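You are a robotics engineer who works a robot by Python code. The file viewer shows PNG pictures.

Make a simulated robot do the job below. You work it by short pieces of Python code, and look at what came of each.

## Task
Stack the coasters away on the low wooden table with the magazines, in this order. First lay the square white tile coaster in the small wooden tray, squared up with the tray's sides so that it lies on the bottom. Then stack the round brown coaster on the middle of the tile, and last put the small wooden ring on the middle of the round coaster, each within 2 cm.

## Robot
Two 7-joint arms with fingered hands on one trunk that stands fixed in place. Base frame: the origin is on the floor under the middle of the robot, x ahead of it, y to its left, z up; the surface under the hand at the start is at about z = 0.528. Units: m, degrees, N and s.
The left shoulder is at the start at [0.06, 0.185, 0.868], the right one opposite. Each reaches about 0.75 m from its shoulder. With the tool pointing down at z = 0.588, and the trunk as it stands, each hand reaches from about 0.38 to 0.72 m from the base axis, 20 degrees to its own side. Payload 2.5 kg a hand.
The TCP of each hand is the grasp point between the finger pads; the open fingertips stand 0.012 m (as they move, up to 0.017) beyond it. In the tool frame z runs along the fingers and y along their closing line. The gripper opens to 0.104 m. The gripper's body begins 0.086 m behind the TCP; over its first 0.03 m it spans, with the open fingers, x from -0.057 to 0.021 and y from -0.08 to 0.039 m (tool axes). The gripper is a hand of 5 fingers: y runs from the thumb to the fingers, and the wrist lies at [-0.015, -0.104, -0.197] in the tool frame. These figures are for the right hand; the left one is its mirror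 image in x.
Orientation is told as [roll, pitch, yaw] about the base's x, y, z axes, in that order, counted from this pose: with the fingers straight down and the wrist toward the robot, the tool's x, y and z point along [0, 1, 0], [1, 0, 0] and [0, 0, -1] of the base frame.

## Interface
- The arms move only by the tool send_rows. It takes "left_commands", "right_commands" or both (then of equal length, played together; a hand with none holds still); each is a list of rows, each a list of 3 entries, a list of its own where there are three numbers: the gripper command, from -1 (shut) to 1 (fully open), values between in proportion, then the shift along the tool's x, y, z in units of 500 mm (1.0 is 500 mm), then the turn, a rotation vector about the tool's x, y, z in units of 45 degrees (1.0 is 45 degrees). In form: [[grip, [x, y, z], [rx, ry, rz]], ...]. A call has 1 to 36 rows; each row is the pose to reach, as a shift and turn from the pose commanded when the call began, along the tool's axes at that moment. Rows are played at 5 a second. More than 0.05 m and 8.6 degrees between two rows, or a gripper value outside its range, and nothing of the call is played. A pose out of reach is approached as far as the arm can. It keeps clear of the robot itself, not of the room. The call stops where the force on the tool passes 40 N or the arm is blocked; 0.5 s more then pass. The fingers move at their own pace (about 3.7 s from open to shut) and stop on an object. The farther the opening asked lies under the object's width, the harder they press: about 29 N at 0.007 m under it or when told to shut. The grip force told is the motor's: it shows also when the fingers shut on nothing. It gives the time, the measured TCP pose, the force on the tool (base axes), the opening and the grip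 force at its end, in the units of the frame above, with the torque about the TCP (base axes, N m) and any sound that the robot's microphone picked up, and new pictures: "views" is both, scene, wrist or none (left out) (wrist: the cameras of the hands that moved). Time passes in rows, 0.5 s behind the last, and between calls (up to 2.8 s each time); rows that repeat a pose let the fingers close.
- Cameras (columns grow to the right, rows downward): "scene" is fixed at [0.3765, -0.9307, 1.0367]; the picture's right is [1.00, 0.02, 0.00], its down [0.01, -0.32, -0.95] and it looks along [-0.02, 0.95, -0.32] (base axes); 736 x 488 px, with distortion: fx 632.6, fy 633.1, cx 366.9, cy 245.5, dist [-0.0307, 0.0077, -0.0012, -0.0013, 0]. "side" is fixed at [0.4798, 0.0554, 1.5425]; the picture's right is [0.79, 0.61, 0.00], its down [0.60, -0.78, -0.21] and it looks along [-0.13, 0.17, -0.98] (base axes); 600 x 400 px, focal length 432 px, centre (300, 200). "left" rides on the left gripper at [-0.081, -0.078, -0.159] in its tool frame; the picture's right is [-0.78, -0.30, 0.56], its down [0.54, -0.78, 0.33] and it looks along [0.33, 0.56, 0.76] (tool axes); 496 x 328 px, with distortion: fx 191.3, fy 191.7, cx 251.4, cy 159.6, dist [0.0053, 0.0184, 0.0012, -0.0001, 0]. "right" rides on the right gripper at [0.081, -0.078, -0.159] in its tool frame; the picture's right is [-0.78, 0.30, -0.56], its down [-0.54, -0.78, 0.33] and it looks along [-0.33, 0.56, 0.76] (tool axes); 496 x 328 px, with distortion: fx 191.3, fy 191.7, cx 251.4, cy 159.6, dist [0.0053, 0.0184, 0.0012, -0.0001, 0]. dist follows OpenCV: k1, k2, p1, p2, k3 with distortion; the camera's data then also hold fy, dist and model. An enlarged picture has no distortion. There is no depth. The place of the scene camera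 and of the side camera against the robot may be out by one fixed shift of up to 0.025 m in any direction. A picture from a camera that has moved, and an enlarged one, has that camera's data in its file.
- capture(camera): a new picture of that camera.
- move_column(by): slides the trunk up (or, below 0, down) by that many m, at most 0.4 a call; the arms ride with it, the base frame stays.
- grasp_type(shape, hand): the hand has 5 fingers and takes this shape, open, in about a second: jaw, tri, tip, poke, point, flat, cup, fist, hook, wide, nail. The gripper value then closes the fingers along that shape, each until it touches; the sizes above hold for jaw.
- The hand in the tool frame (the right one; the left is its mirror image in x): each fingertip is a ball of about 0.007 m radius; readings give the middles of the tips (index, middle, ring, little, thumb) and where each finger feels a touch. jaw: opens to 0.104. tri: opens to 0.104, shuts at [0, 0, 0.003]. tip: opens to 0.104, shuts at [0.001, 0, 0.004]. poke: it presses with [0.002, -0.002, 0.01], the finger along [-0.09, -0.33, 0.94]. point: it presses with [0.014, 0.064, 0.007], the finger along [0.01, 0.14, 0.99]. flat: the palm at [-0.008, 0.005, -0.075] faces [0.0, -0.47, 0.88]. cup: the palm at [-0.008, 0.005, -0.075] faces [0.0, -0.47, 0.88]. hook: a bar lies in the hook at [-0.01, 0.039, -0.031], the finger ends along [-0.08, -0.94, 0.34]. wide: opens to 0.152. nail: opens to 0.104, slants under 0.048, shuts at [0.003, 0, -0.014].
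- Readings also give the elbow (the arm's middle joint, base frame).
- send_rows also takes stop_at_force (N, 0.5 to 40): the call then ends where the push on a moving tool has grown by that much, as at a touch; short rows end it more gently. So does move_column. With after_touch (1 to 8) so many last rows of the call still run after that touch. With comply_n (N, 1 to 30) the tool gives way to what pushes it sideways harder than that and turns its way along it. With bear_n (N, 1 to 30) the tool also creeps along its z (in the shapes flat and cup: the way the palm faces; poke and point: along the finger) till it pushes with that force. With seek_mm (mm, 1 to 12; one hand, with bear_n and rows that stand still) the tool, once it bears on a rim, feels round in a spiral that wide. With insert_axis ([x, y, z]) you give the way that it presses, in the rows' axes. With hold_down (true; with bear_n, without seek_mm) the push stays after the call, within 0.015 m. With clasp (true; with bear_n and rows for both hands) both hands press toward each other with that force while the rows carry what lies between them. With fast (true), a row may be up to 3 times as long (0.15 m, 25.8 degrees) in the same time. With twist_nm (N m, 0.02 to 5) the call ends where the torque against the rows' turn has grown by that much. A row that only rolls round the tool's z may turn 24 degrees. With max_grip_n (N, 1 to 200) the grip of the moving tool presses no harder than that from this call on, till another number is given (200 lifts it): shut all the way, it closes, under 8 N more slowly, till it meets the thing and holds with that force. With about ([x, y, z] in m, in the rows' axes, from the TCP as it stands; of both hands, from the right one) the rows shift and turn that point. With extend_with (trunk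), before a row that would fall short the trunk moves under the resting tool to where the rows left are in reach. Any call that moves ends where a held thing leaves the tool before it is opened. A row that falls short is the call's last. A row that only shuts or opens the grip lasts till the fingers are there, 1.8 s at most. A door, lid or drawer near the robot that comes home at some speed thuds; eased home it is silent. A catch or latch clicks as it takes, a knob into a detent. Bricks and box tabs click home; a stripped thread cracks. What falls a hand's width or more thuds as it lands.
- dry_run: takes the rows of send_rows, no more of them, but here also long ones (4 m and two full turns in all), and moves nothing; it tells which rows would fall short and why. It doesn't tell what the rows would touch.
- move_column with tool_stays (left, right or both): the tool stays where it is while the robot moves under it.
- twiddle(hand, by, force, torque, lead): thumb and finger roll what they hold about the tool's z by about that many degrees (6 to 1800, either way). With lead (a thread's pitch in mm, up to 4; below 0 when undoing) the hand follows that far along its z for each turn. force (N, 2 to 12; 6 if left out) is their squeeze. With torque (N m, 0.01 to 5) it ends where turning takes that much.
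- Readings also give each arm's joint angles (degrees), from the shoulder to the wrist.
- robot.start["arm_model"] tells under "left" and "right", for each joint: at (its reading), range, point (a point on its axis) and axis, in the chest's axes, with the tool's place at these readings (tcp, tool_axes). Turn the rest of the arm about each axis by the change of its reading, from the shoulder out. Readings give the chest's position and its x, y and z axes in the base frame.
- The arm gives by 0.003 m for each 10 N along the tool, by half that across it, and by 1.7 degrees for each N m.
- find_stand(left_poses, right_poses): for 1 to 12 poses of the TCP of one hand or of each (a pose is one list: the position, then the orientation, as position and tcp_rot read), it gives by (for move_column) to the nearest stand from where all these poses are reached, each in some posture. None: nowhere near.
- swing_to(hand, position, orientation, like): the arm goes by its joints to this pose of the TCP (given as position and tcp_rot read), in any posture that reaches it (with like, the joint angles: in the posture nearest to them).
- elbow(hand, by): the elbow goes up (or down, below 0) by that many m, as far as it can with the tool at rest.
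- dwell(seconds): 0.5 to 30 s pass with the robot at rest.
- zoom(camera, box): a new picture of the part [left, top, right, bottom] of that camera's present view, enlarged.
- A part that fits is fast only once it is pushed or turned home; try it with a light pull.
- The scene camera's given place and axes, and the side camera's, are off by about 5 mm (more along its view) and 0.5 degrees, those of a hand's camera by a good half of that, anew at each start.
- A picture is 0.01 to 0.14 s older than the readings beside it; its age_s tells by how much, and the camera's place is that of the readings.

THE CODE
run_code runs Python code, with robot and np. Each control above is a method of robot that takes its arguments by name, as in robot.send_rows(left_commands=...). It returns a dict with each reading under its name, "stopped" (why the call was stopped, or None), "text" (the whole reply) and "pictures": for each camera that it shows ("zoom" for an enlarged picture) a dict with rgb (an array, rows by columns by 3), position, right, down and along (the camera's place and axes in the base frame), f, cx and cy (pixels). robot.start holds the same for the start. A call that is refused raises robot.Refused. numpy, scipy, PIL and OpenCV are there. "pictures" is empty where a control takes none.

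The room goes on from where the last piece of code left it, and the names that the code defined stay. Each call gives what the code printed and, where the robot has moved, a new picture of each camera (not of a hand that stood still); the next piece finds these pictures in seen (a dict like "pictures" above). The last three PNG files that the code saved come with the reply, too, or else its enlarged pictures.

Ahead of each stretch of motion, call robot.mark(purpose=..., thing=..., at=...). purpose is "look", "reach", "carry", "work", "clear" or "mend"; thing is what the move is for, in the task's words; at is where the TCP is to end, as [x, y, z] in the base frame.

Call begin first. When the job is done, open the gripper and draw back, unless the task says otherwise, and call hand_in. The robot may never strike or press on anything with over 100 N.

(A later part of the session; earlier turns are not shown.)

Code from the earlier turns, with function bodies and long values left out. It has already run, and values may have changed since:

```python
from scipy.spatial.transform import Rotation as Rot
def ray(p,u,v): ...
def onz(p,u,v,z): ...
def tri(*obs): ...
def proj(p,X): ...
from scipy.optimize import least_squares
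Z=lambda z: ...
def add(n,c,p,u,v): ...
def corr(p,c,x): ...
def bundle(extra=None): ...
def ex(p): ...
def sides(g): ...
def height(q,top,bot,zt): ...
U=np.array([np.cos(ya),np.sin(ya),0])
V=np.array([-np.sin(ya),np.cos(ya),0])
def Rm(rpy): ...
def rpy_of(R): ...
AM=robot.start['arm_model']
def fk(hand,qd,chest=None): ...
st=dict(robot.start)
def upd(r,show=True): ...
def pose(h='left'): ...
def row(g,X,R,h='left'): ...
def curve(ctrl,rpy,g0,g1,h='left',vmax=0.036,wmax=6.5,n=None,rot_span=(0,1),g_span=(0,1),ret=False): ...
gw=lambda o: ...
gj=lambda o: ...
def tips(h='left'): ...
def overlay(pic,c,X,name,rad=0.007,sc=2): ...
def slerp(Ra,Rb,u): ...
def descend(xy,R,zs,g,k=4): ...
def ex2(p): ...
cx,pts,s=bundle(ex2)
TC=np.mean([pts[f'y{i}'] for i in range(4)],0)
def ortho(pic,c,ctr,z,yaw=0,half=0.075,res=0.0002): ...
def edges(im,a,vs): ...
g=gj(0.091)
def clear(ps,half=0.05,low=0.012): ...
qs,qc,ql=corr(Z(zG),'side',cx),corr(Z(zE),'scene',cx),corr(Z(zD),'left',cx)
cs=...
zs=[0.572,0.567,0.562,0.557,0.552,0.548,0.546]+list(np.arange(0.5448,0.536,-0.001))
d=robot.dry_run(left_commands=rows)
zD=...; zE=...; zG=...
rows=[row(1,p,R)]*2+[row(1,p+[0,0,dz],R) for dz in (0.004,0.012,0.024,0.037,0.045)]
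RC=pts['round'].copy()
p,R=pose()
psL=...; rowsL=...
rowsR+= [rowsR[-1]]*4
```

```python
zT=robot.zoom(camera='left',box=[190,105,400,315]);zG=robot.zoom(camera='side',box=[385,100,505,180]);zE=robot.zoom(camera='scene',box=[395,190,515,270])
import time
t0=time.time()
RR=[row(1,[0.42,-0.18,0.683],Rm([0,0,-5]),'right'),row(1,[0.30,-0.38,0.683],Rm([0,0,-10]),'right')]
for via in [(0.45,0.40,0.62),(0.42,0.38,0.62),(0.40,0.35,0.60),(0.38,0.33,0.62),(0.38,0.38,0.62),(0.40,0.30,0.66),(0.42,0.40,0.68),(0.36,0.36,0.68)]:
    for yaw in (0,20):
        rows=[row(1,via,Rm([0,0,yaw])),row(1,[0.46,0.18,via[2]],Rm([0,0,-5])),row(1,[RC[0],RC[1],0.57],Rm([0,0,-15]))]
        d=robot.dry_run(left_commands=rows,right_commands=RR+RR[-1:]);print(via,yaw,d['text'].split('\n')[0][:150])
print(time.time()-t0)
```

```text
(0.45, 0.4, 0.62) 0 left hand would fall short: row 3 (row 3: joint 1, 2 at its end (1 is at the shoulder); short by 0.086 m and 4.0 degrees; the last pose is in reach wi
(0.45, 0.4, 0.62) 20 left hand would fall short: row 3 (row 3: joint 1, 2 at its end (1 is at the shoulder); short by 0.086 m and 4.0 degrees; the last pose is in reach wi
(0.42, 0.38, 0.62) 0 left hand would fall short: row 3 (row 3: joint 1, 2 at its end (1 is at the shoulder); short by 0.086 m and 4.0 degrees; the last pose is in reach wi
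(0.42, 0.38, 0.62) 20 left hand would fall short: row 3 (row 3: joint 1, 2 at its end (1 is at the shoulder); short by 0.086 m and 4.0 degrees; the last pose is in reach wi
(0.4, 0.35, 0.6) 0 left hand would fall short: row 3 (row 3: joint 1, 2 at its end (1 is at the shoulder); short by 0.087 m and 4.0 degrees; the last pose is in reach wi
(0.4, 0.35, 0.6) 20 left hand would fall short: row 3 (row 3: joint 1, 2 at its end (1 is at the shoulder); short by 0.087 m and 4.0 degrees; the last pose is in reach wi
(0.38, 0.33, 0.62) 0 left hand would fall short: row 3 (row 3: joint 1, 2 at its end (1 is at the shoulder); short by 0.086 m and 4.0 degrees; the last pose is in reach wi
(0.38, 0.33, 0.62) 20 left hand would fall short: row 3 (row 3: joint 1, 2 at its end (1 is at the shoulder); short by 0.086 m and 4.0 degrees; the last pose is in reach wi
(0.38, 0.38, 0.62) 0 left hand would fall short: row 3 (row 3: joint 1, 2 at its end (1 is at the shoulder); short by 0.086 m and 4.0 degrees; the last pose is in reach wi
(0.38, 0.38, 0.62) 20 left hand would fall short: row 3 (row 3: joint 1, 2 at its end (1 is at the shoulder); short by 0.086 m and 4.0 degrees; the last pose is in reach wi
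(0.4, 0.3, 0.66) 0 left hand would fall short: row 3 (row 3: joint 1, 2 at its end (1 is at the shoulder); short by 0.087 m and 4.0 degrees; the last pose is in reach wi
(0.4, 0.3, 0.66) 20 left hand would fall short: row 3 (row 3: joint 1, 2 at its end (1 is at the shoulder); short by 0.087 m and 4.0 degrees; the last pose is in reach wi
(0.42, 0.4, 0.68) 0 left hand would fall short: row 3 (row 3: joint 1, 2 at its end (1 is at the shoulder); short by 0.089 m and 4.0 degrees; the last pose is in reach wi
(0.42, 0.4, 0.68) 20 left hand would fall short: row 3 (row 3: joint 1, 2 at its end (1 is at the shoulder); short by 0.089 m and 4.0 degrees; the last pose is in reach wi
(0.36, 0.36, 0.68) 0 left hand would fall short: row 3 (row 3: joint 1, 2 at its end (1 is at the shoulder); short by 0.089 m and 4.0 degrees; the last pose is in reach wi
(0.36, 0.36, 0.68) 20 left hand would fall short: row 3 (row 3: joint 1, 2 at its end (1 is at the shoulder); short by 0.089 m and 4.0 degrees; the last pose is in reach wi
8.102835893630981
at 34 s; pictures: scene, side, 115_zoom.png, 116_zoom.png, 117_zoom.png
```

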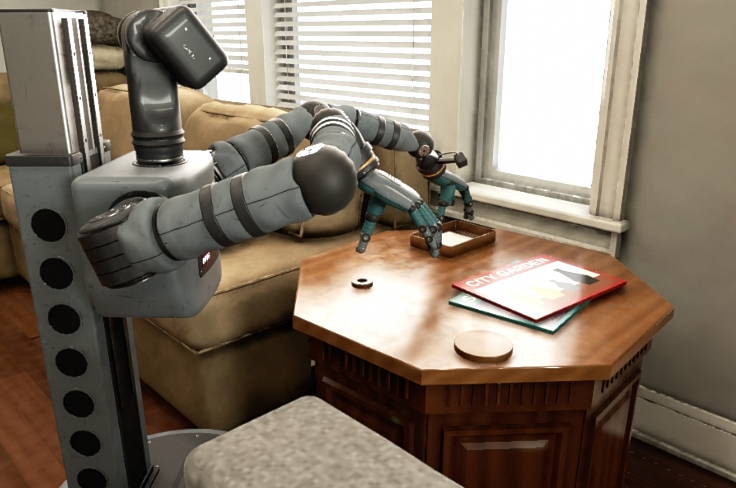

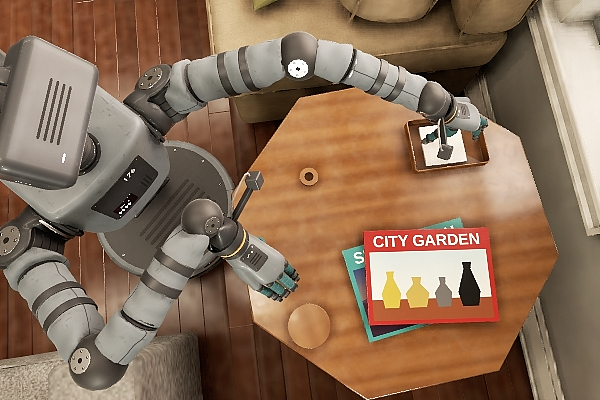

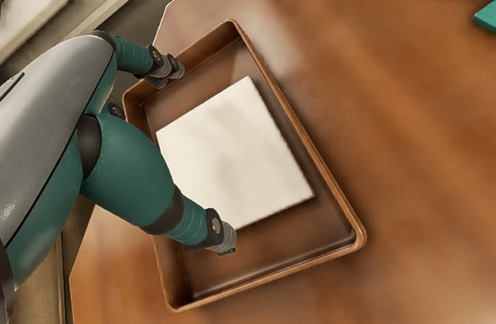

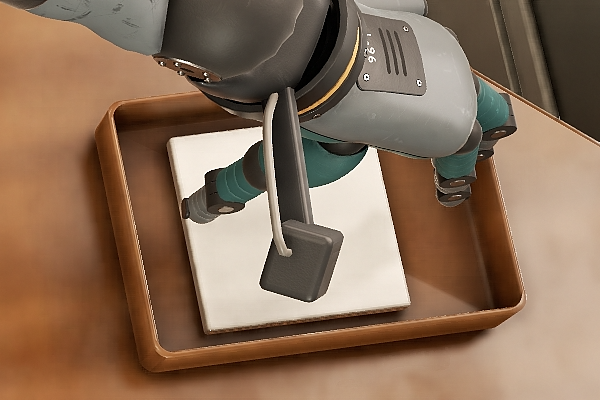

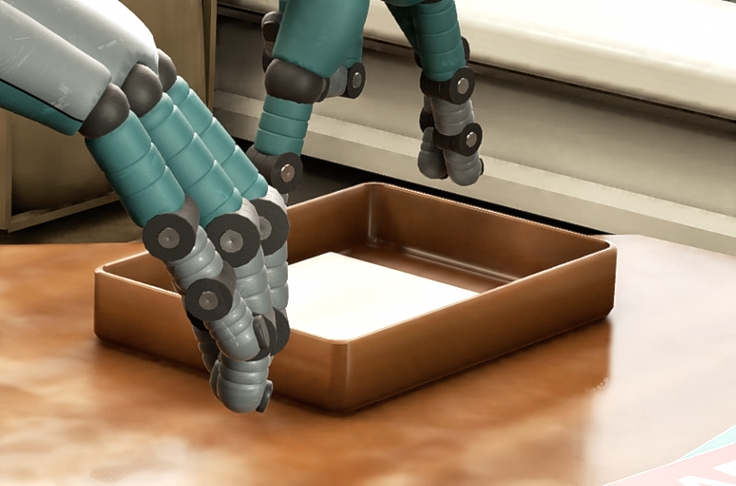

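```python
CH=np.array(st['chest position']);rng_=np.array(AM['left']['range'])
def swivel(J):
    s,e,w=J[1],J[3],J[5];n=(w-s)/np.linalg.norm(w-s);up=np.array([0,0,1.]);a=np.cross(up,n);a/=np.linalg.norm(a);b=np.cross(n,a)
    d=e-s;return np.degrees(np.arctan2(d@b,d@a))
def ik(X,rpy,sw,q0):
    Rt=Rm(rpy)
    def f(q):
        p,R,J=fk('left',q,CH);return np.r_[(p-X)*100,Rot.from_matrix(R.T@Rt).as_rotvec()*20,(swivel(J)-sw)*0.1]
    s=least_squares(f,q0,method='lm');return s.x,s.cost
qn=np.array(st['left_joint angles']);print(qn,swivel(fk('left',qn,CH)[2]),fk('left',qn,CH)[0])
for nm,X,rpy in [('round',[.55,0,.539],[0,0,-15]),('roundH',[.55,0.02,.65],[0,0,-15]),('mid',[.52,.27,.62],[0,0,15]),('tray',[.558,.538,.55],[0,-1,40]),('trayH',[.558,.538,.6],[0,-1,40]),('ring',[.344,.276,.539],[0,0,-30]),('ringH',[.344,.276,.6],[0,0,-30]),('via',[.42,.38,.64],[0,0,10])]:
    for sw in (-45,-30,-15,0,20,45):
        q,c=ik(np.array(X),rpy,sw,np.array([80,35,-70,80,90,-50,20.]));print(nm,sw,q.round(0),round(c,4),'OK' if np.all((q>rng_[:,0])&(q<rng_[:,1])) else 'lim',fk('left',q,CH)[2][3].round(2))
```

```text
[-59.5 137.7   8.6  46.5 130.1 -36.3  34.4] 62.19708878753689 [0.5576 0.5356 0.5931]
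round -45 [ 58.  11. -49.  84.  30. -85.  33.] 0.0 OK [0.3  0.22 0.64]
round -30 [ 67.  16. -62.  84.  39. -79.  42.] 0.0 OK [0.31 0.24 0.67]
round -15 [ 76.  19. -77.  84.  48. -72.  50.] 0.0 OK [0.32 0.26 0.71]
round 0 [ 86.  20. -92.  84.  57. -64.  56.] 0.0 OK [0.32 0.26 0.75]
round 20 [ 100.   18. -111.   84.   68.  -52.   64.] 0.0 OK [0.32 0.25 0.81]
round 45 [ 114.    9. -134.   84.   81.  -35.   70.] 0.0 OK [0.31 0.21 0.86]
roundH -45 [ 72.  11. -43.  84.  38. -97.  31.] 0.0 OK [0.32 0.22 0.7 ]
roundH -30 [ 79.  17. -57.  84.  50. -90.  38.] 0.0 OK [0.32 0.25 0.73]
roundH -15 [ 89.  21. -71.  84.  60. -82.  44.] 0.0 OK [0.32 0.27 0.77]
roundH 0 [ 99.  23. -86.  84.  70. -72.  48.] 0.0 OK [0.31 0.27 0.81]
roundH 20 [ 113.   22. -107.   84.   84.  -59.   52.] 0.0 OK [0.3  0.27 0.86]
roundH 45 [ 128.   14. -131.   84.  103.  -42.   51.] 0.0 OK [0.28 0.23 0.92]
mid -45 [  54.   42.  -25.  101.   37. -102.   37.] 0.0 OK [0.24 0.36 0.66]
mid -30 [ 63.  51. -42. 101.  48. -94.  46.] 0.0 OK [0.23 0.39 0.7 ]
mid -15 [ 79.  58. -65. 101.  57. -85.  53.] 0.0 OK [0.22 0.4  0.75]
mid 0 [100.  60. -93. 101.  65. -74.  59.] 0.0 OK [0.21 0.41 0.79]
mid 20 [ 127.   55. -129.  101.   75.  -59.   65.] 0.0 OK [0.2  0.4  0.86]
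mid 45 [ 143.   40. -158.  101.   88.  -40.   69.] 0.0 lim [0.2  0.35 0.93]
tray -45 [ 63.  49. -27.  44.  33. -68.  21.] 0.0 OK [0.23 0.38 0.7 ]
tray -30 [ 68.  53. -45.  44.  45. -64.  26.] 0.0 OK [0.23 0.39 0.72]
tray -15 [ 76.  56. -65.  44.  57. -59.  30.] 0.0 OK [0.22 0.4  0.74]
tray 0 [ 85.  57. -87.  44.  69. -54.  33.] 0.0 OK [0.22 0.4  0.76]
tray 20 [  98.   56. -117.   44.   86.  -47.   35.] 0.0 OK [0.23 0.4  0.78]
tray 45 [ 109.   50. -149.   44.  111.  -37.   33.] 0.0 lim [0.24 0.38 0.81]
trayH -45 [ 71.  50. -32.  44.  35. -73.  20.] 0.0 OK [0.24 0.38 0.73]
trayH -30 [ 77.  54. -50.  44.  48. -69.  25.] 0.0 OK [0.23 0.39 0.74]
trayH -15 [ 85.  57. -71.  44.  60. -65.  29.] 0.0 OK [0.23 0.4  0.76]
trayH 0 [ 95.  57. -93.  44.  73. -59.  31.] 0.0 OK [0.22 0.4  0.78]
trayH 20 [ 108.   55. -122.   44.   90.  -52.   32.] 0.0 OK [0.22 0.4  0.81]
trayH 45 [ 118.   48. -153.   44.  115.  -42.   30.] 0.0 lim [0.23 0.38 0.84]
ring -45 [ 173.  133. -153.  131.   69.  -91.  -10.] 0.0 lim [0.06 0.39 0.59]
ring -30 [ 163.  121. -152.  131.   74.  -78.   -5.] 0.0 lim [0.04 0.42 0.64]
ring -15 [ 147.  110. -145.  131.   79.  -64.   -2.] 0.0 OK [0.03 0.44 0.69]
ring 0 [ 108.  101. -114.  131.   83.  -50.    0.] 0.0 OK [0.03 0.45 0.75]
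ring 20 [ 26. 106. -43. 131.  89. -32.   2.] 0.0 OK [0.05 0.45 0.83]
ring 45 [ -4. 124. -27. 131. 108.  -9.  -7.] 0.0 OK [0.09 0.41 0.91]
ringH -45 [ 183.  125. -153.  131.   79.  -97.   -1.] 0.0 lim [0.09 0.41 0.62]
ringH -30 [ 170.  113. -148.  131.   84.  -83.    1.] 0.0 lim [0.06 0.44 0.67]
ringH -15 [ 141.  103. -127.  131.   90.  -69.    1.] 0.0 OK [0.04 0.45 0.73]
ringH 0 [ 74. 101. -68. 131.  96. -55.   0.] 0.0 OK [0.03 0.45 0.78]
ringH 20 [ 27. 113. -32. 131. 107. -37.  -5.] 0.0 OK [0.03 0.44 0.86]
ringH 45 [  7. 133. -27. 131. 142. -17. -33.] 0.0 OK [0.06 0.39 0.95]
via -45 [ 206.  119. -169.  112.   57. -101.   22.] 0.0 lim [0.13 0.42 0.66]
via -30 [ 21.  73.   7. 112.  66. -90.  28.] 0.0 OK [0.11 0.44 0.7 ]
via -15 [ 195.   95. -176.  112.   73.  -78.   32.] 0.0 lim [0.09 0.45 0.75]
via 0 [ 14.  97.  -4. 112.  80. -65.  35.] 0.0 OK [0.07 0.45 0.81]
via 20 [  7. 113.  -9. 112.  90. -48.  37.] 0.0 OK [0.07 0.43 0.87]
via 45 [ 179.   47. -197.  112.  107.  -27.   32.] 0.0 lim [0.08 0.39 0.95]
at 34 s; pictures: none, as the robot has not moved
```

```python
def track(q,ps):
    q=np.array(q,float)
    for t_ in ps:
        for _ in range(2):
            p,R,J=fk('left',q,CH);e=np.r_[t_[:3]-p,Rot.from_matrix(Rm(t_[3:])@R.T).as_rotvec()];Jm=[]
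            for i in range(7):
                q2=q.copy();q2[i]+=0.1;p2,R2,_=fk('left',q2,CH);Jm.append(np.r_[p2-p,Rot.from_matrix(R2@R.T).as_rotvec()]/0.1)
            q=q+np.linalg.pinv(np.array(Jm).T)@e
    return q
def lin(qa,qb,n=11):
    out=[]
    for u in np.linspace(0,1,n):
        p,R,J=fk('left',qa+(qb-qa)*u,CH);out.append(np.r_[p,rpy_of(R)])
    return np.array(out)
def stats(o):
    a,b=o[0,:3],o[-1,:3];d=(b-a)/np.linalg.norm(b-a);w=o[:,:3]-a
    return dict(dev=round(float(np.linalg.norm(w-np.outer(np.clip(w@d,0,None),d),axis=1).max()),3),zmin=round(float(o[:,2].min()),3),len=round(float(np.linalg.norm(np.diff(o[:,:3],axis=0),axis=1).sum()),3),tilt=round(float(np.abs(o[:,3:5]).max())))
p,R=pose()
for via,yaw in [((0.50,0.45,0.64),25),((0.44,0.40,0.64),15),((0.46,0.33,0.65),15),((0.52,0.30,0.65),15),((0.42,0.30,0.65),10),((0.48,0.22,0.65),5)]:
    rows,ps=curve([via],[0,0,yaw],1,1,ret=True);qa=track(qn,ps);print(via,qa.round(0),round(np.linalg.norm(p-via),3))
    for sw in (-15,0,20):
        qb,c=ik(np.array([.545,0.02,.62]),[0,0,-12],sw,np.array([90,22,-80,84,65,-70,48.]));print('   ',sw,stats(lin(qa,qb)))
qb,c=ik(np.array([.545,0.02,.62]),[0,0,-12],0,np.array([90,22,-80,84,65,-70,48.]));print(lin(qn,qb))
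```

```text
(0.5, 0.45, 0.64) [-27. 135.  -4.  84. 119. -31.  32.] 0.117
    -15 {'dev': 0.18, 'zmin': 0.467, 'len': 0.754, 'tilt': 24}
    0 {'dev': 0.173, 'zmin': 0.475, 'len': 0.753, 'tilt': 30}
    20 {'dev': 0.166, 'zmin': 0.477, 'len': 0.758, 'tilt': 38}
(0.44, 0.4, 0.64) [ -9. 137. -16. 106. 112. -25.  32.] 0.188
    -15 {'dev': 0.126, 'zmin': 0.508, 'len': 0.579, 'tilt': 24}
    0 {'dev': 0.121, 'zmin': 0.513, 'len': 0.578, 'tilt': 30}
    20 {'dev': 0.117, 'zmin': 0.517, 'len': 0.58, 'tilt': 38}
(0.46, 0.33, 0.65) [-15. 150.  -9. 110. 114. -21.  47.] 0.238
    -15 {'dev': 0.126, 'zmin': 0.521, 'len': 0.637, 'tilt': 26}
    0 {'dev': 0.122, 'zmin': 0.526, 'len': 0.64, 'tilt': 32}
    20 {'dev': 0.122, 'zmin': 0.532, 'len': 0.642, 'tilt': 41}
(0.52, 0.3, 0.65) [-28. 154.   3.  97. 119. -25.  47.] 0.248
    -15 {'dev': 0.207, 'zmin': 0.507, 'len': 0.796, 'tilt': 25}
    0 {'dev': 0.209, 'zmin': 0.512, 'len': 0.799, 'tilt': 31}
    20 {'dev': 0.212, 'zmin': 0.517, 'len': 0.805, 'tilt': 40}
(0.42, 0.3, 0.65) [ -8. 154. -12. 122. 111. -15.  49.] 0.282
    -15 {'dev': 0.113, 'zmin': 0.544, 'len': 0.569, 'tilt': 26}
    0 {'dev': 0.106, 'zmin': 0.549, 'len': 0.57, 'tilt': 32}
    20 {'dev': 0.099, 'zmin': 0.554, 'len': 0.569, 'tilt': 42}
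(0.48, 0.22, 0.65) [-21. 162.   4. 112. 116. -17.  53.] 0.333
    -15 {'dev': 0.215, 'zmin': 0.54, 'len': 0.749, 'tilt': 27}
    0 {'dev': 0.217, 'zmin': 0.547, 'len': 0.751, 'tilt': 33}
    20 {'dev': 0.221, 'zmin': 0.557, 'len': 0.752, 'tilt': 43}
[[  0.5576   0.5356   0.5931  -1.3887  -1.2393  45.0954]
 [  0.4679   0.6245   0.6199  -2.2597  -0.8892  56.8357]
 [  0.3825   0.6628   0.5925  -4.6883   4.5459  65.8277]
 [  0.3313   0.6494   0.5285  -7.5189  13.5901  69.8419]
 [  0.3272   0.5904   0.4575 -11.0835  23.7213  67.4248]
 [  0.3636   0.4981   0.408  -16.3773  31.898   57.8642]
 [  0.421    0.3878   0.3965 -22.8274  35.138   42.3769]
 [  0.4776   0.2749   0.4235 -26.6795  32.0275  25.2601]
 [  0.5187   0.1715   0.4785 -24.2623  23.7024  10.4924]
 [  0.54     0.0857   0.5474 -15.0487  12.3897  -1.426 ]
 [  0.545    0.02     0.62     0.       0.     -12.    ]]
at 34 s; pictures: none, as the robot has not moved
```

```python
qt=np.array([-44.5,87.5,47.2,104.5,77.9,-56.7,17.6])
for via,yaw in [((0.43,0.40,0.63),5),((0.40,0.36,0.63),0),((0.38,0.33,0.63),-5)]:
    for q1 in (-50,-35,-20):
        Rt=Rm([0,0,yaw])
        def f(q):
            p_,R_,J=fk('left',q,CH);return np.r_[(p_-via)*100,Rot.from_matrix(R_.T@Rt).as_rotvec()*20,(q[0]-q1)*0.1]
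        qa=least_squares(f,qt,method='lm').x;J=fk('left',qa,CH)[2];print(via,qa.round(0),J[3].round(2))
        for sw in (-20,0):
            qb,c=ik(np.array([.548,0.01,.62]),[0,0,-12],sw,np.array([90,22,-80,84,65,-70,48.]));print('   ',sw,stats(lin(qa,qb)))
```

```text
(0.43, 0.4, 0.63) [-50.  90.  63. 106.  80. -68.  22.] [0.08 0.45 0.77]
    -20 {'dev': 0.134, 'zmin': 0.494, 'len': 0.6, 'tilt': 28}
    0 {'dev': 0.116, 'zmin': 0.511, 'len': 0.561, 'tilt': 35}
(0.43, 0.4, 0.63) [-35.  90.  48. 106.  80. -68.  22.] [0.08 0.45 0.77]
    -20 {'dev': 0.12, 'zmin': 0.507, 'len': 0.551, 'tilt': 26}
    0 {'dev': 0.103, 'zmin': 0.523, 'len': 0.52, 'tilt': 32}
(0.43, 0.4, 0.63) [-20.  90.  33. 106.  80. -68.  22.] [0.08 0.45 0.77]
    -20 {'dev': 0.107, 'zmin': 0.521, 'len': 0.509, 'tilt': 24}
    0 {'dev': 0.092, 'zmin': 0.535, 'len': 0.487, 'tilt': 29}
(0.4, 0.36, 0.63) [-50.  85.  66. 117.  80. -71.  24.] [0.06 0.45 0.76]
    -20 {'dev': 0.117, 'zmin': 0.513, 'len': 0.537, 'tilt': 30}
    0 {'dev': 0.096, 'zmin': 0.531, 'len': 0.503, 'tilt': 36}
(0.4, 0.36, 0.63) [-35.  84.  52. 117.  79. -73.  24.] [0.06 0.45 0.75]
    -20 {'dev': 0.103, 'zmin': 0.526, 'len': 0.49, 'tilt': 28}
    0 {'dev': 0.084, 'zmin': 0.543, 'len': 0.465, 'tilt': 33}
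(0.4, 0.36, 0.63) [-20.  82.  39. 117.  78. -75.  23.] [0.07 0.45 0.74]
    -20 {'dev': 0.088, 'zmin': 0.541, 'len': 0.452, 'tilt': 25}
    0 {'dev': 0.072, 'zmin': 0.556, 'len': 0.436, 'tilt': 30}
(0.38, 0.33, 0.63) [-50.  83.  67. 124.  81. -73.  24.] [0.05 0.45 0.75]
    -20 {'dev': 0.107, 'zmin': 0.525, 'len': 0.501, 'tilt': 31}
    0 {'dev': 0.084, 'zmin': 0.544, 'len': 0.47, 'tilt': 37}
(0.38, 0.33, 0.63) [-35.  82.  54. 124.  80. -75.  24.] [0.06 0.45 0.74]
    -20 {'dev': 0.093, 'zmin': 0.539, 'len': 0.456, 'tilt': 29}
    0 {'dev': 0.073, 'zmin': 0.557, 'len': 0.435, 'tilt': 34}
(0.38, 0.33, 0.63) [-20.  79.  41. 124.  79. -79.  23.] [0.06 0.45 0.73]
    -20 {'dev': 0.078, 'zmin': 0.554, 'len': 0.42, 'tilt': 26}
    0 {'dev': 0.059, 'zmin': 0.569, 'len': 0.409, 'tilt': 31}
at 34 s; pictures: none, as the robot has not moved
```

```python
p,R=pose()
rowsL=curve([[p[0]-0.05,p[1]-0.05,0.62],[0.385,0.335,0.62]],[0,-0.5,0],1,1,n=20)
rowsR=curve([[0.45,-0.22,0.683],[0.30,-0.38,0.683]],[0,0,-10],1,1,h='right',n=20)
d=robot.dry_run(left_commands=rowsL,right_commands=rowsR);print(d['text'])
if 'every row is in reach' in d['text']:
    robot.mark(purpose='reach',thing='round brown coaster',at=[float(RC[0]),float(RC[1]),0.54])
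    r=upd(robot.send_rows(left_commands=rowsL,right_commands=rowsR))
    rows=curve([[0.45,0.12,0.625],[RC[0]-0.01,RC[1]+0.01,0.62],[RC[0],RC[1],0.568]],[0.7,-0.9,-12],1,1)
    print(robot.dry_run(left_commands=rows)['text'])
```

```text
every row is in reach
left fingertips at the last pose, as now bent (base frame): [[0.442, 0.327, 0.616], [0.444, 0.344, 0.615], [0.377, 0.36, 0.674], [0.376, 0.371, 0.68], [0.326, 0.335, 0.616]]
right fingertips at the last pose, as now bent (base frame): [[0.355, -0.385, 0.681], [0.353, -0.402, 0.679], [0.35, -0.419, 0.683], [0.346, -0.433, 0.702], [0.239, -0.37, 0.681]]
time: 40.8
left_position: [0.3852, 0.3348, 0.6181]
left_tcp_rot: [0.3, -0.6, 0.1]
left_wrist_force: [0.4, -0.6, -0.4]
left_ft_torque: [-0.02, 0.02, 0.03]
left_opening: 0.0963
left_grip_force: 0.1
left_shape: tri
left_fingertips: [[-0.0083, 0.057, 0.0035], [0.0095, 0.0587, 0.0038], [0.0253, -0.0072, -0.0562], [0.0359, -0.0072, -0.0619], [0.0001, -0.0595, 0.0006]]
left_joint angles: [6.5, 131.5, -22.7, 125.5, 95.3, -23.3, 35.7]
left_elbow: [0.0585, 0.3927, 0.9414]
right_position: [0.2971, -0.3813, 0.6824]
right_tcp_rot: [0.2, -0.3, -9.8]
right_wrist_force: [0.3, -0.2, 0.4]
right_ft_torque: [0.01, 0.0, -0.02]
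right_opening: 0.1037
right_grip_force: 0.1
right_shape: jaw
right_fingertips: [[0.006, 0.0579, 0.0031], [-0.0109, 0.0589, 0.0031], [-0.0284, 0.0583, -0.0004], [-0.0432, 0.0567, -0.0188], [-0.0001, -0.0589, 0.0025]]
right_joint angles: [110.3, 111.5, -74.4, 130.2, -90.9, 88.1, -152.5]
right_elbow: [-0.0165, -0.4438, 0.7437]
left joints allow a turn about the tool's z of: [0.0, 0.0]
right joints allow a turn about the tool's z of: [40.0, -10.0]
trunk travel left (down, up): [-0.322, 0.528]
chest position: [0.0018, 0.0001, 0.7679]
chest axes: [[1.0, 0.0, -0.0015], [0.0, 1.0, 0.0002], [0.0015, -0.0002, 1.0]]
every row is in reach
left fingertips at the last pose, as now bent (base frame): [[0.603, -0.019, 0.567], [0.609, -0.003, 0.566], [0.547, 0.027, 0.625], [0.548, 0.038, 0.631], [0.492, 0.014, 0.567]]
at 41 s; pictures: scene, right, left, side
```

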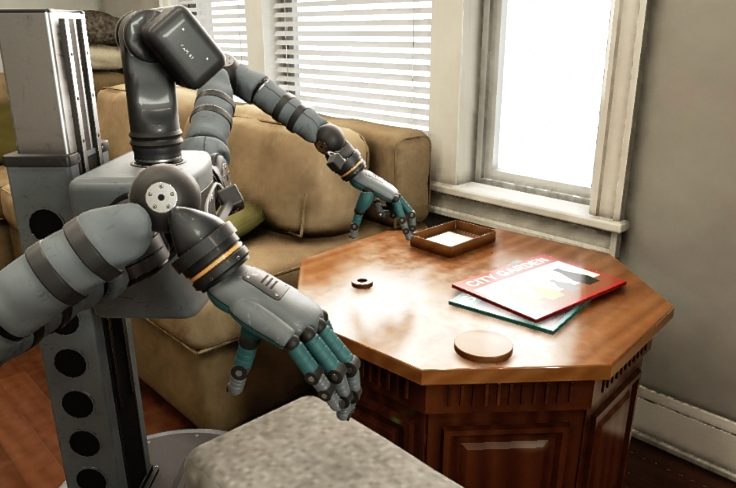

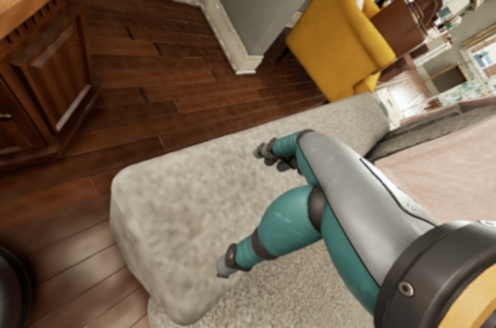

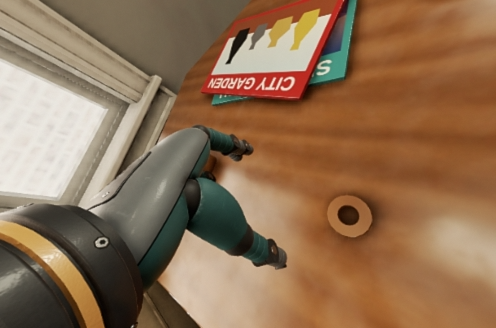

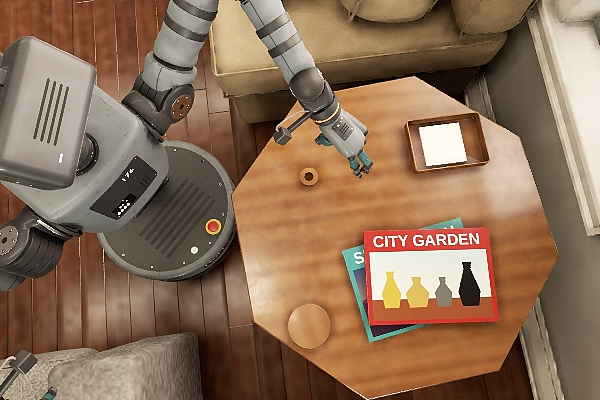

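```python
zR=robot.zoom(camera='left',box=[290,175,410,255]);zG=robot.zoom(camera='side',box=[385,100,505,180]);zE=robot.zoom(camera='scene',box=[395,190,515,270])
test=[row(1,[0.47,0.13,0.615],Rm([0,0,-6])),row(1,[RC[0],RC[1],0.568],Rm([0.7,-.9,-12])),row(1,[RC[0],RC[1],0.536],Rm([0.7,-.9,-12])),row(1,[RC[0],RC[1],0.60],Rm([0.7,-.9,-12])),row(1,[.556,.537,0.60],Rm([0,-.9,42])),row(1,[.556,.537,0.545],Rm([0,-.9,42]))]
print(robot.dry_run(left_commands=test)['text'])
print(robot.dry_run(left_commands=rows+[test[2]])['text'],len(rows))
```

```text
every row is in reach
left fingertips at the last pose, as now bent (base frame): [[0.604, 0.568, 0.543], [0.595, 0.582, 0.542], [0.534, 0.55, 0.601], [0.526, 0.557, 0.607], [0.513, 0.497, 0.543]]
every row is in reach
left fingertips at the last pose, as now bent (base frame): [[0.603, -0.019, 0.535], [0.609, -0.003, 0.534], [0.547, 0.027, 0.593], [0.548, 0.037, 0.599], [0.492, 0.013, 0.535]] 17
at 43 s; pictures: scene, side, 139_zoom.png, 140_zoom.png, 141_zoom.png
```

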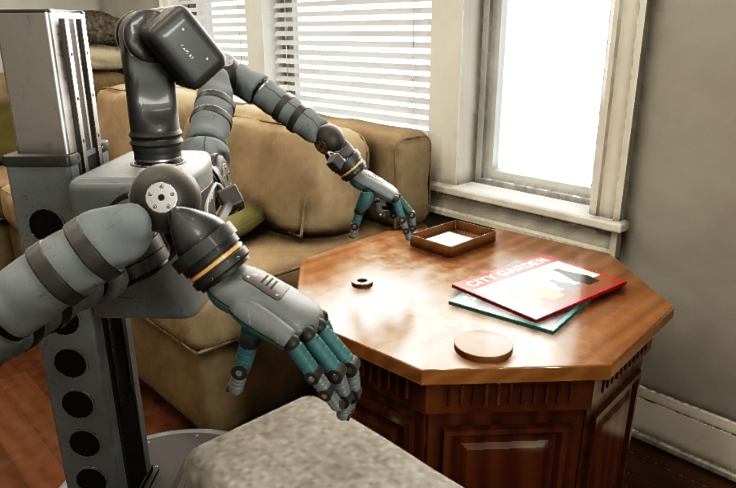

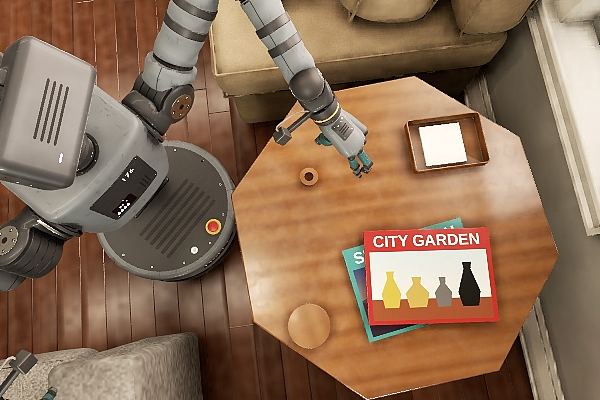

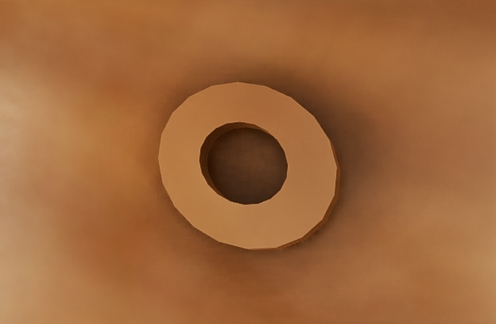

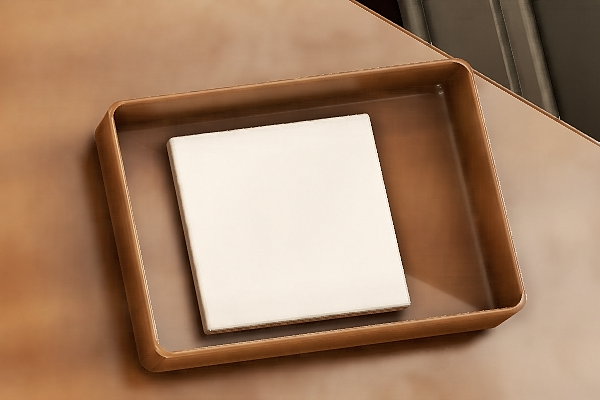

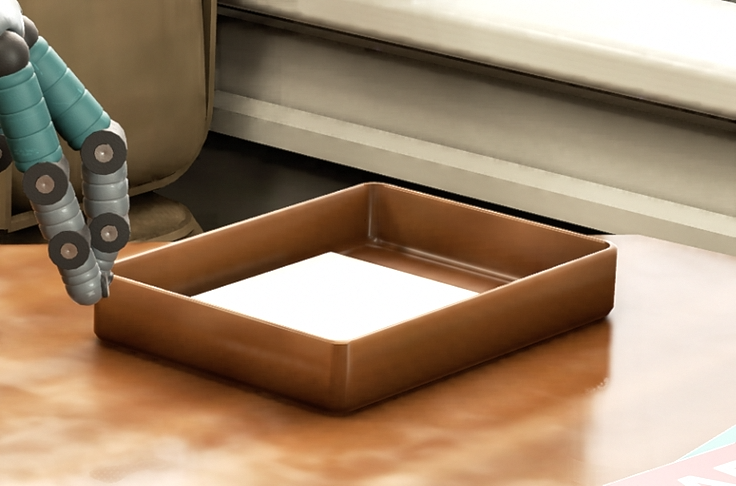

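```python
qs,qc=corr(Z(zG),'side',cx),corr(Z(zE),'scene',cx)
print(tri((qs,369,113),(qc,331,251)))
cs=np.array([onz(qs,*uv,0.539) for uv in [(169,138),(369,113),(411,304),(208,331)]]);T2=cs.mean(0);print('tile',T2,(T2-TC)@U,(T2-TC)@V,[np.degrees(np.arctan2(d[1],d[0])) for d in (cs[1]-cs[0],cs[2]-cs[3])])
RING=onz(corr(Z(zR),'left',cx),244,163.5,0.538);print('ring',RING)
r=upd(robot.send_rows(left_commands=rows))
zD=robot.zoom(camera='left',box=[190,110,400,290])
zE=robot.zoom(camera='scene',box=[410,280,560,380])
zG=robot.zoom(camera='side',box=[250,280,370,360])
```

```text
(array([0.5569, 0.6073, 0.5404]), [3.4101921851242305e-05, 3.410192185121348e-05])
tile [0.556  0.5377 0.539 ] -0.006556574259369798 -6.446877270268701e-05 [np.float64(44.510602822207076), np.float64(44.80831118180054)]
ring [0.3448 0.2757 0.538 ]
time: 50.6
left_position: [0.5487, -0.0002, 0.5698]
left_tcp_rot: [0.8, -0.7, -12.0]
left_wrist_force: [0.3, 0.1, 0.2]
left_ft_torque: [0.0, 0.02, -0.04]
left_opening: 0.0963
left_grip_force: 0.1
left_shape: tri
left_fingertips: [[-0.0083, 0.057, 0.0035], [0.0095, 0.0587, 0.0038], [0.0253, -0.0072, -0.0562], [0.0359, -0.0072, -0.0619], [0.0001, -0.0595, 0.0006]]
left_joint angles: [69.5, 14.8, -60.4, 85.5, 38.6, -85.1, 44.8]
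left_elbow: [0.3131, 0.2355, 0.6812]
right_position: [0.2964, -0.3806, 0.6831]
right_tcp_rot: [0.2, -0.3, -9.8]
right_wrist_force: [-0.2, 0.1, 0.2]
right_ft_torque: [-0.02, 0.0, -0.02]
right_opening: 0.1037
right_grip_force: 0.0
right_shape: jaw
right_fingertips: [[0.006, 0.0579, 0.0031], [-0.0109, 0.0589, 0.0031], [-0.0284, 0.0583, -0.0004], [-0.0432, 0.0567, -0.0188], [-0.0001, -0.0589, 0.0025]]
right_joint angles: [112.7, 111.2, -75.6, 130.4, -91.0, 89.4, -152.2]
right_elbow: [-0.017, -0.4432, 0.74]
left joints allow a turn about the tool's z of: [80.0, -80.0]
trunk travel left (down, up): [-0.322, 0.528]
chest position: [0.0022, -0.0015, 0.7668]
chest axes: [[1.0, 0.0, -0.0029], [0.0, 1.0, 0.0017], [0.0029, -0.0017, 1.0]]
at 51 s; pictures: scene, left, side, 146_zoom.png, 147_zoom.png, 148_zoom.png
```

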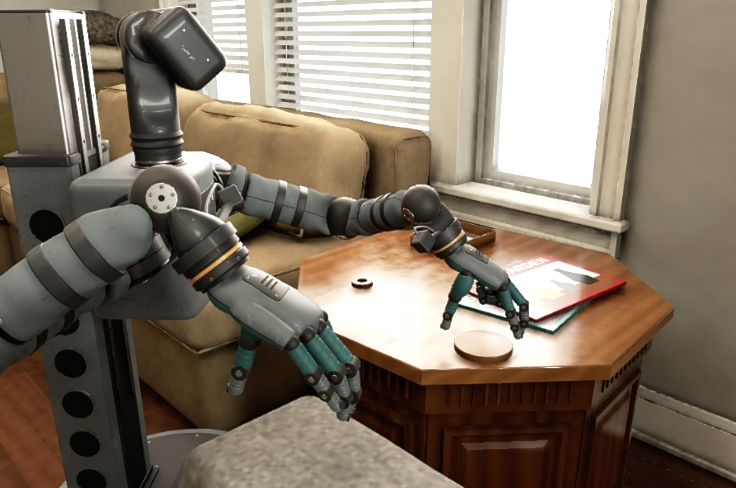

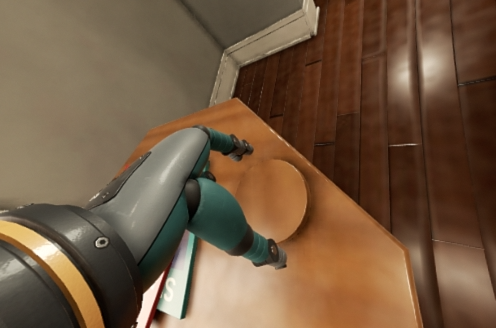

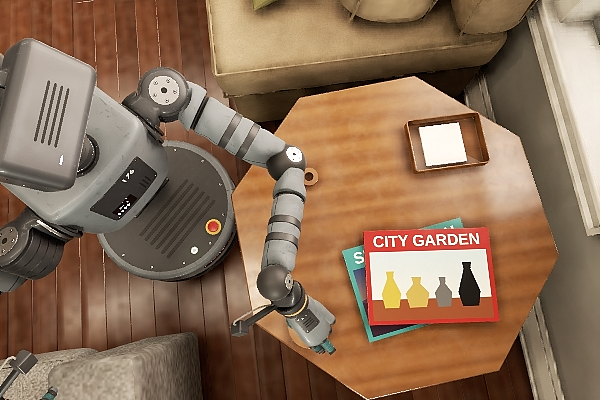

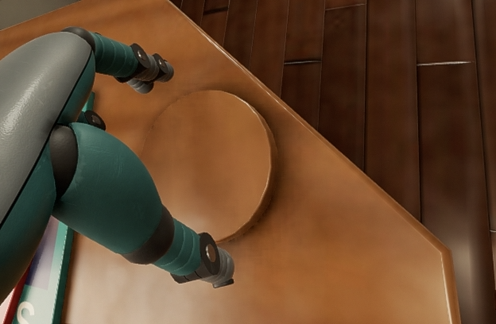

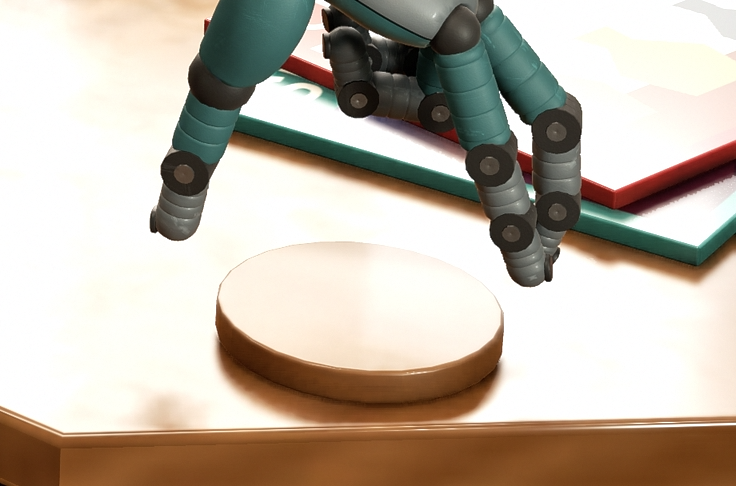

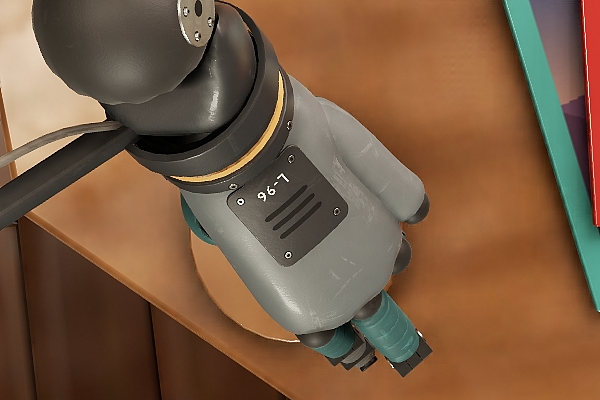

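```python
def circ(P_):
    P_=np.array(P_)[:,:2];s=least_squares(lambda x:np.linalg.norm(P_-x[:2],axis=1)-x[2],np.r_[P_.mean(0),0.04]);return s.x,np.abs(s.fun).max()
ql=corr(Z(zD),'left',cx)
print(circ([onz(ql,*uv,0.5398) for uv in [(208,90),(240,97),(262,117),(272,150),(268,182),(255,212),(225,238),(175,101)]]))
qc=corr(Z(zE),'scene',cx)
print(circ([onz(qc,*uv,0.5398) for uv in [(216,305),(232,270),(340,241),(440,256),(504,318),(470,356),(380,370),(290,361),(232,335)]]))
an=np.linspace(0,2*np.pi,48);ring_=np.c_[RC[0]+0.0476*np.cos(an),RC[1]+0.0476*np.sin(an),np.full(48,0.5398)]
overlay(Z(zD),'left',ring_,'o1.png',rad=0.0005);overlay(Z(zE),'scene',tips(),'o2.png');print(tips())
```

```text
(array([0.5522, 0.0017, 0.0475]), np.float64(0.0008224885990475994))
(array([0.5495, 0.0015, 0.0482]), np.float64(0.002333946012198107))
[[ 0.6028 -0.0201  0.5669]
 [ 0.6081 -0.0031  0.5669]
 [ 0.5461  0.0254  0.6263]
 [ 0.5482  0.0357  0.6321]
 [ 0.4905  0.0123  0.5685]]
at 51 s; pictures: o1.png, o2.png
```

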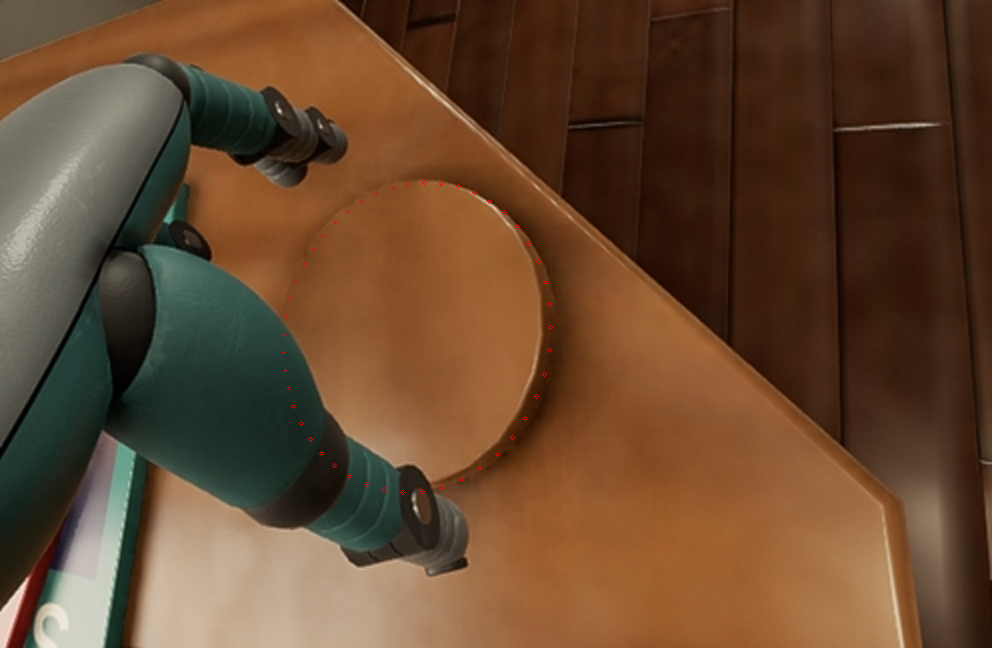

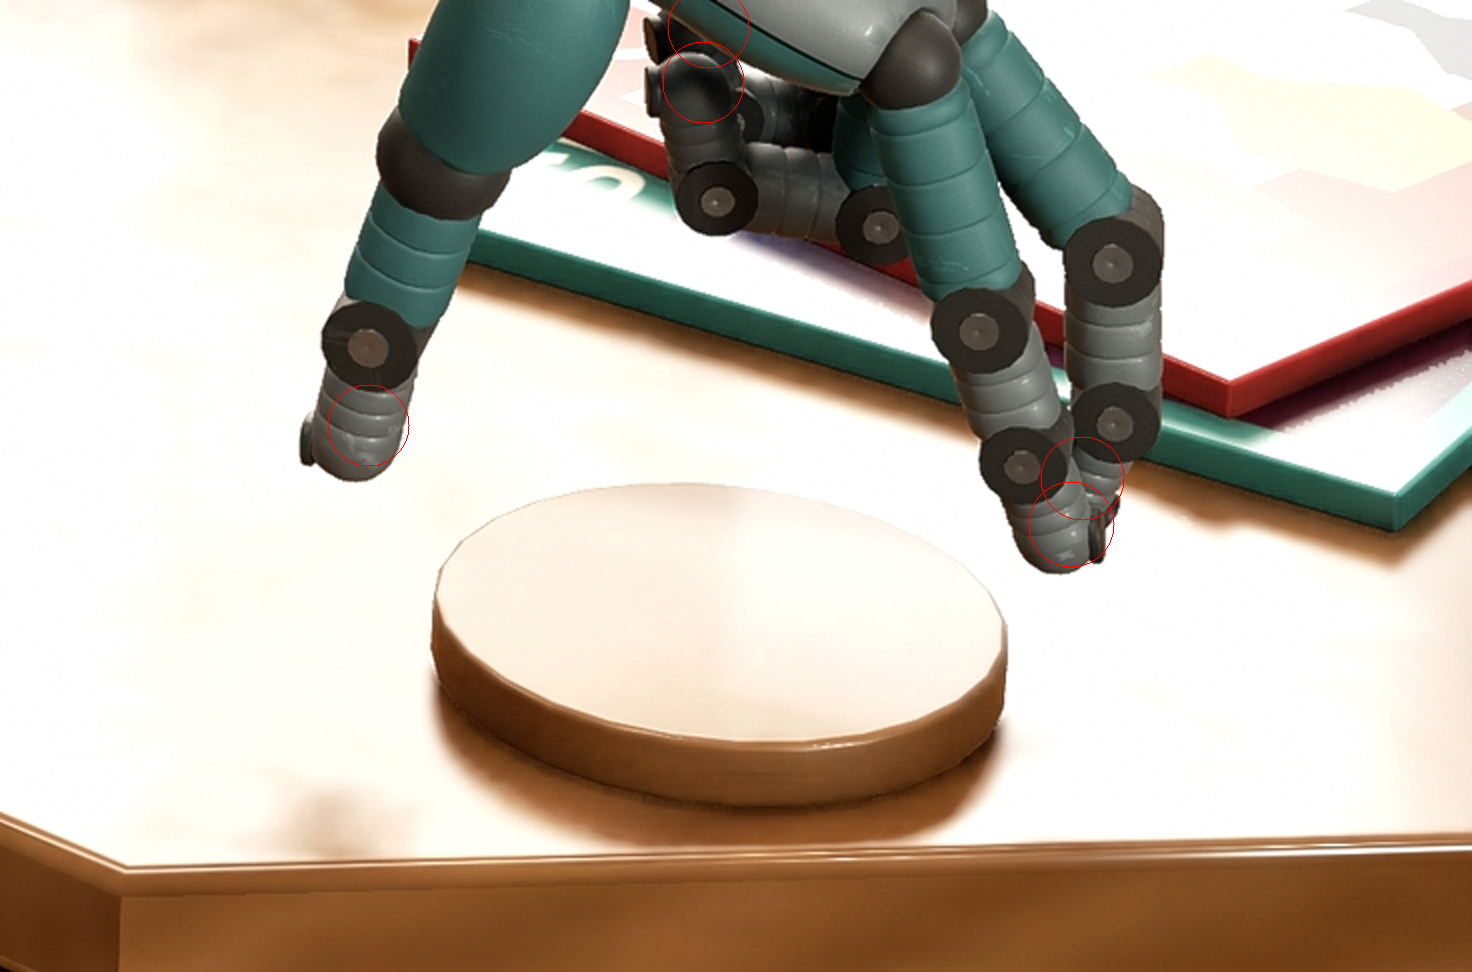

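```python
RC=np.array([0.5523,0.0017,0.5398])
zs=[0.566,0.561,0.556,0.551,0.547,0.544,0.542,0.5408]
r=upd(robot.send_rows(left_commands=descend(RC[:2],Rm([0.7,-0.9,-12]),zs,1,k=3),stop_at_force=3),False)
print(r['stopped'],st['left_position'],st['left_wrist_force'],tips())
p,R=pose()
if p[2]<0.5425 and np.linalg.norm(p[:2]-RC[:2])<0.003:
    g=gj(0.086)
    r=upd(robot.send_rows(left_commands=[row(g,[p[0],p[1],min(p[2],0.541)],R)]*3,max_grip_n=10))
    print(tips())
zD=robot.zoom(camera='left',box=[190,110,400,290])
zE=robot.zoom(camera='scene',box=[410,280,560,380])
```

```text
None [0.5538, 0.002, 0.5391] [-0.9, 0.0, -0.3] [[ 0.6078 -0.0183  0.5368]
 [ 0.6132 -0.0013  0.5367]
 [ 0.5508  0.0281  0.5953]
 [ 0.553   0.0384  0.6011]
 [ 0.4957  0.0149  0.5372]]
time: 56.6
left_position: [0.5538, 0.0021, 0.5393]
left_tcp_rot: [0.5, -1.3, -12.4]
left_wrist_force: [-0.7, 0.2, 0.2]
left_mean force: [-0.22, -0.16, 0.28]
left_ft_torque: [0.02, -0.02, -0.03]
left_opening: 0.09
left_grip_force: 9.7
left_shape: tri
left_fingertips: [[-0.0091, 0.0531, 0.0055], [0.009, 0.0515, 0.0046], [0.0238, -0.0071, -0.0634], [0.0365, -0.0072, -0.0679], [0.0007, -0.0515, 0.0029]]
left_touch: [[-0.0079, 0.0469, 0.0021], [0.0069, 0.0474, 0.0051], -, -, [-0.0003, -0.0454, 0.0024]]
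left_joint angles: [66.7, 16.3, -62.7, 84.9, 37.0, -79.8, 45.2]
left_elbow: [0.307, 0.2428, 0.6692]
right_position: [0.2964, -0.3806, 0.6831]
right_tcp_rot: [0.2, -0.3, -9.8]
right_wrist_force: [-0.2, 1.0, -0.4]
right_mean force: [-0.07, -0.07, 0.22]
right_ft_torque: [0.01, 0.01, 0.01]
right_opening: 0.1037
right_grip_force: 0.0
right_shape: jaw
right_fingertips: [[0.006, 0.0579, 0.0031], [-0.0109, 0.0589, 0.0031], [-0.0284, 0.0583, -0.0004], [-0.0432, 0.0567, -0.0188], [-0.0001, -0.0589, 0.0025]]
right_joint angles: [112.6, 111.4, -75.9, 130.5, -91.1, 89.1, -152.3]
right_elbow: [-0.0159, -0.4449, 0.7402]
left joints allow a turn about the tool's z of: [80.0, -80.0]
trunk travel left (down, up): [-0.322, 0.528]
chest position: [0.0031, -0.0009, 0.7662]
chest axes: [[1.0, 0.0, -0.0028], [0.0, 1.0, 0.0017], [0.0028, -0.0017, 1.0]]
[[ 0.6038 -0.0182  0.5349]
 [ 0.6061 -0.0001  0.5359]
 [ 0.5504  0.0266  0.6027]
 [ 0.553   0.039   0.6073]
 [ 0.5037  0.0139  0.5352]]
at 57 s; pictures: scene, left, side, 152_zoom.png, 153_zoom.png
```

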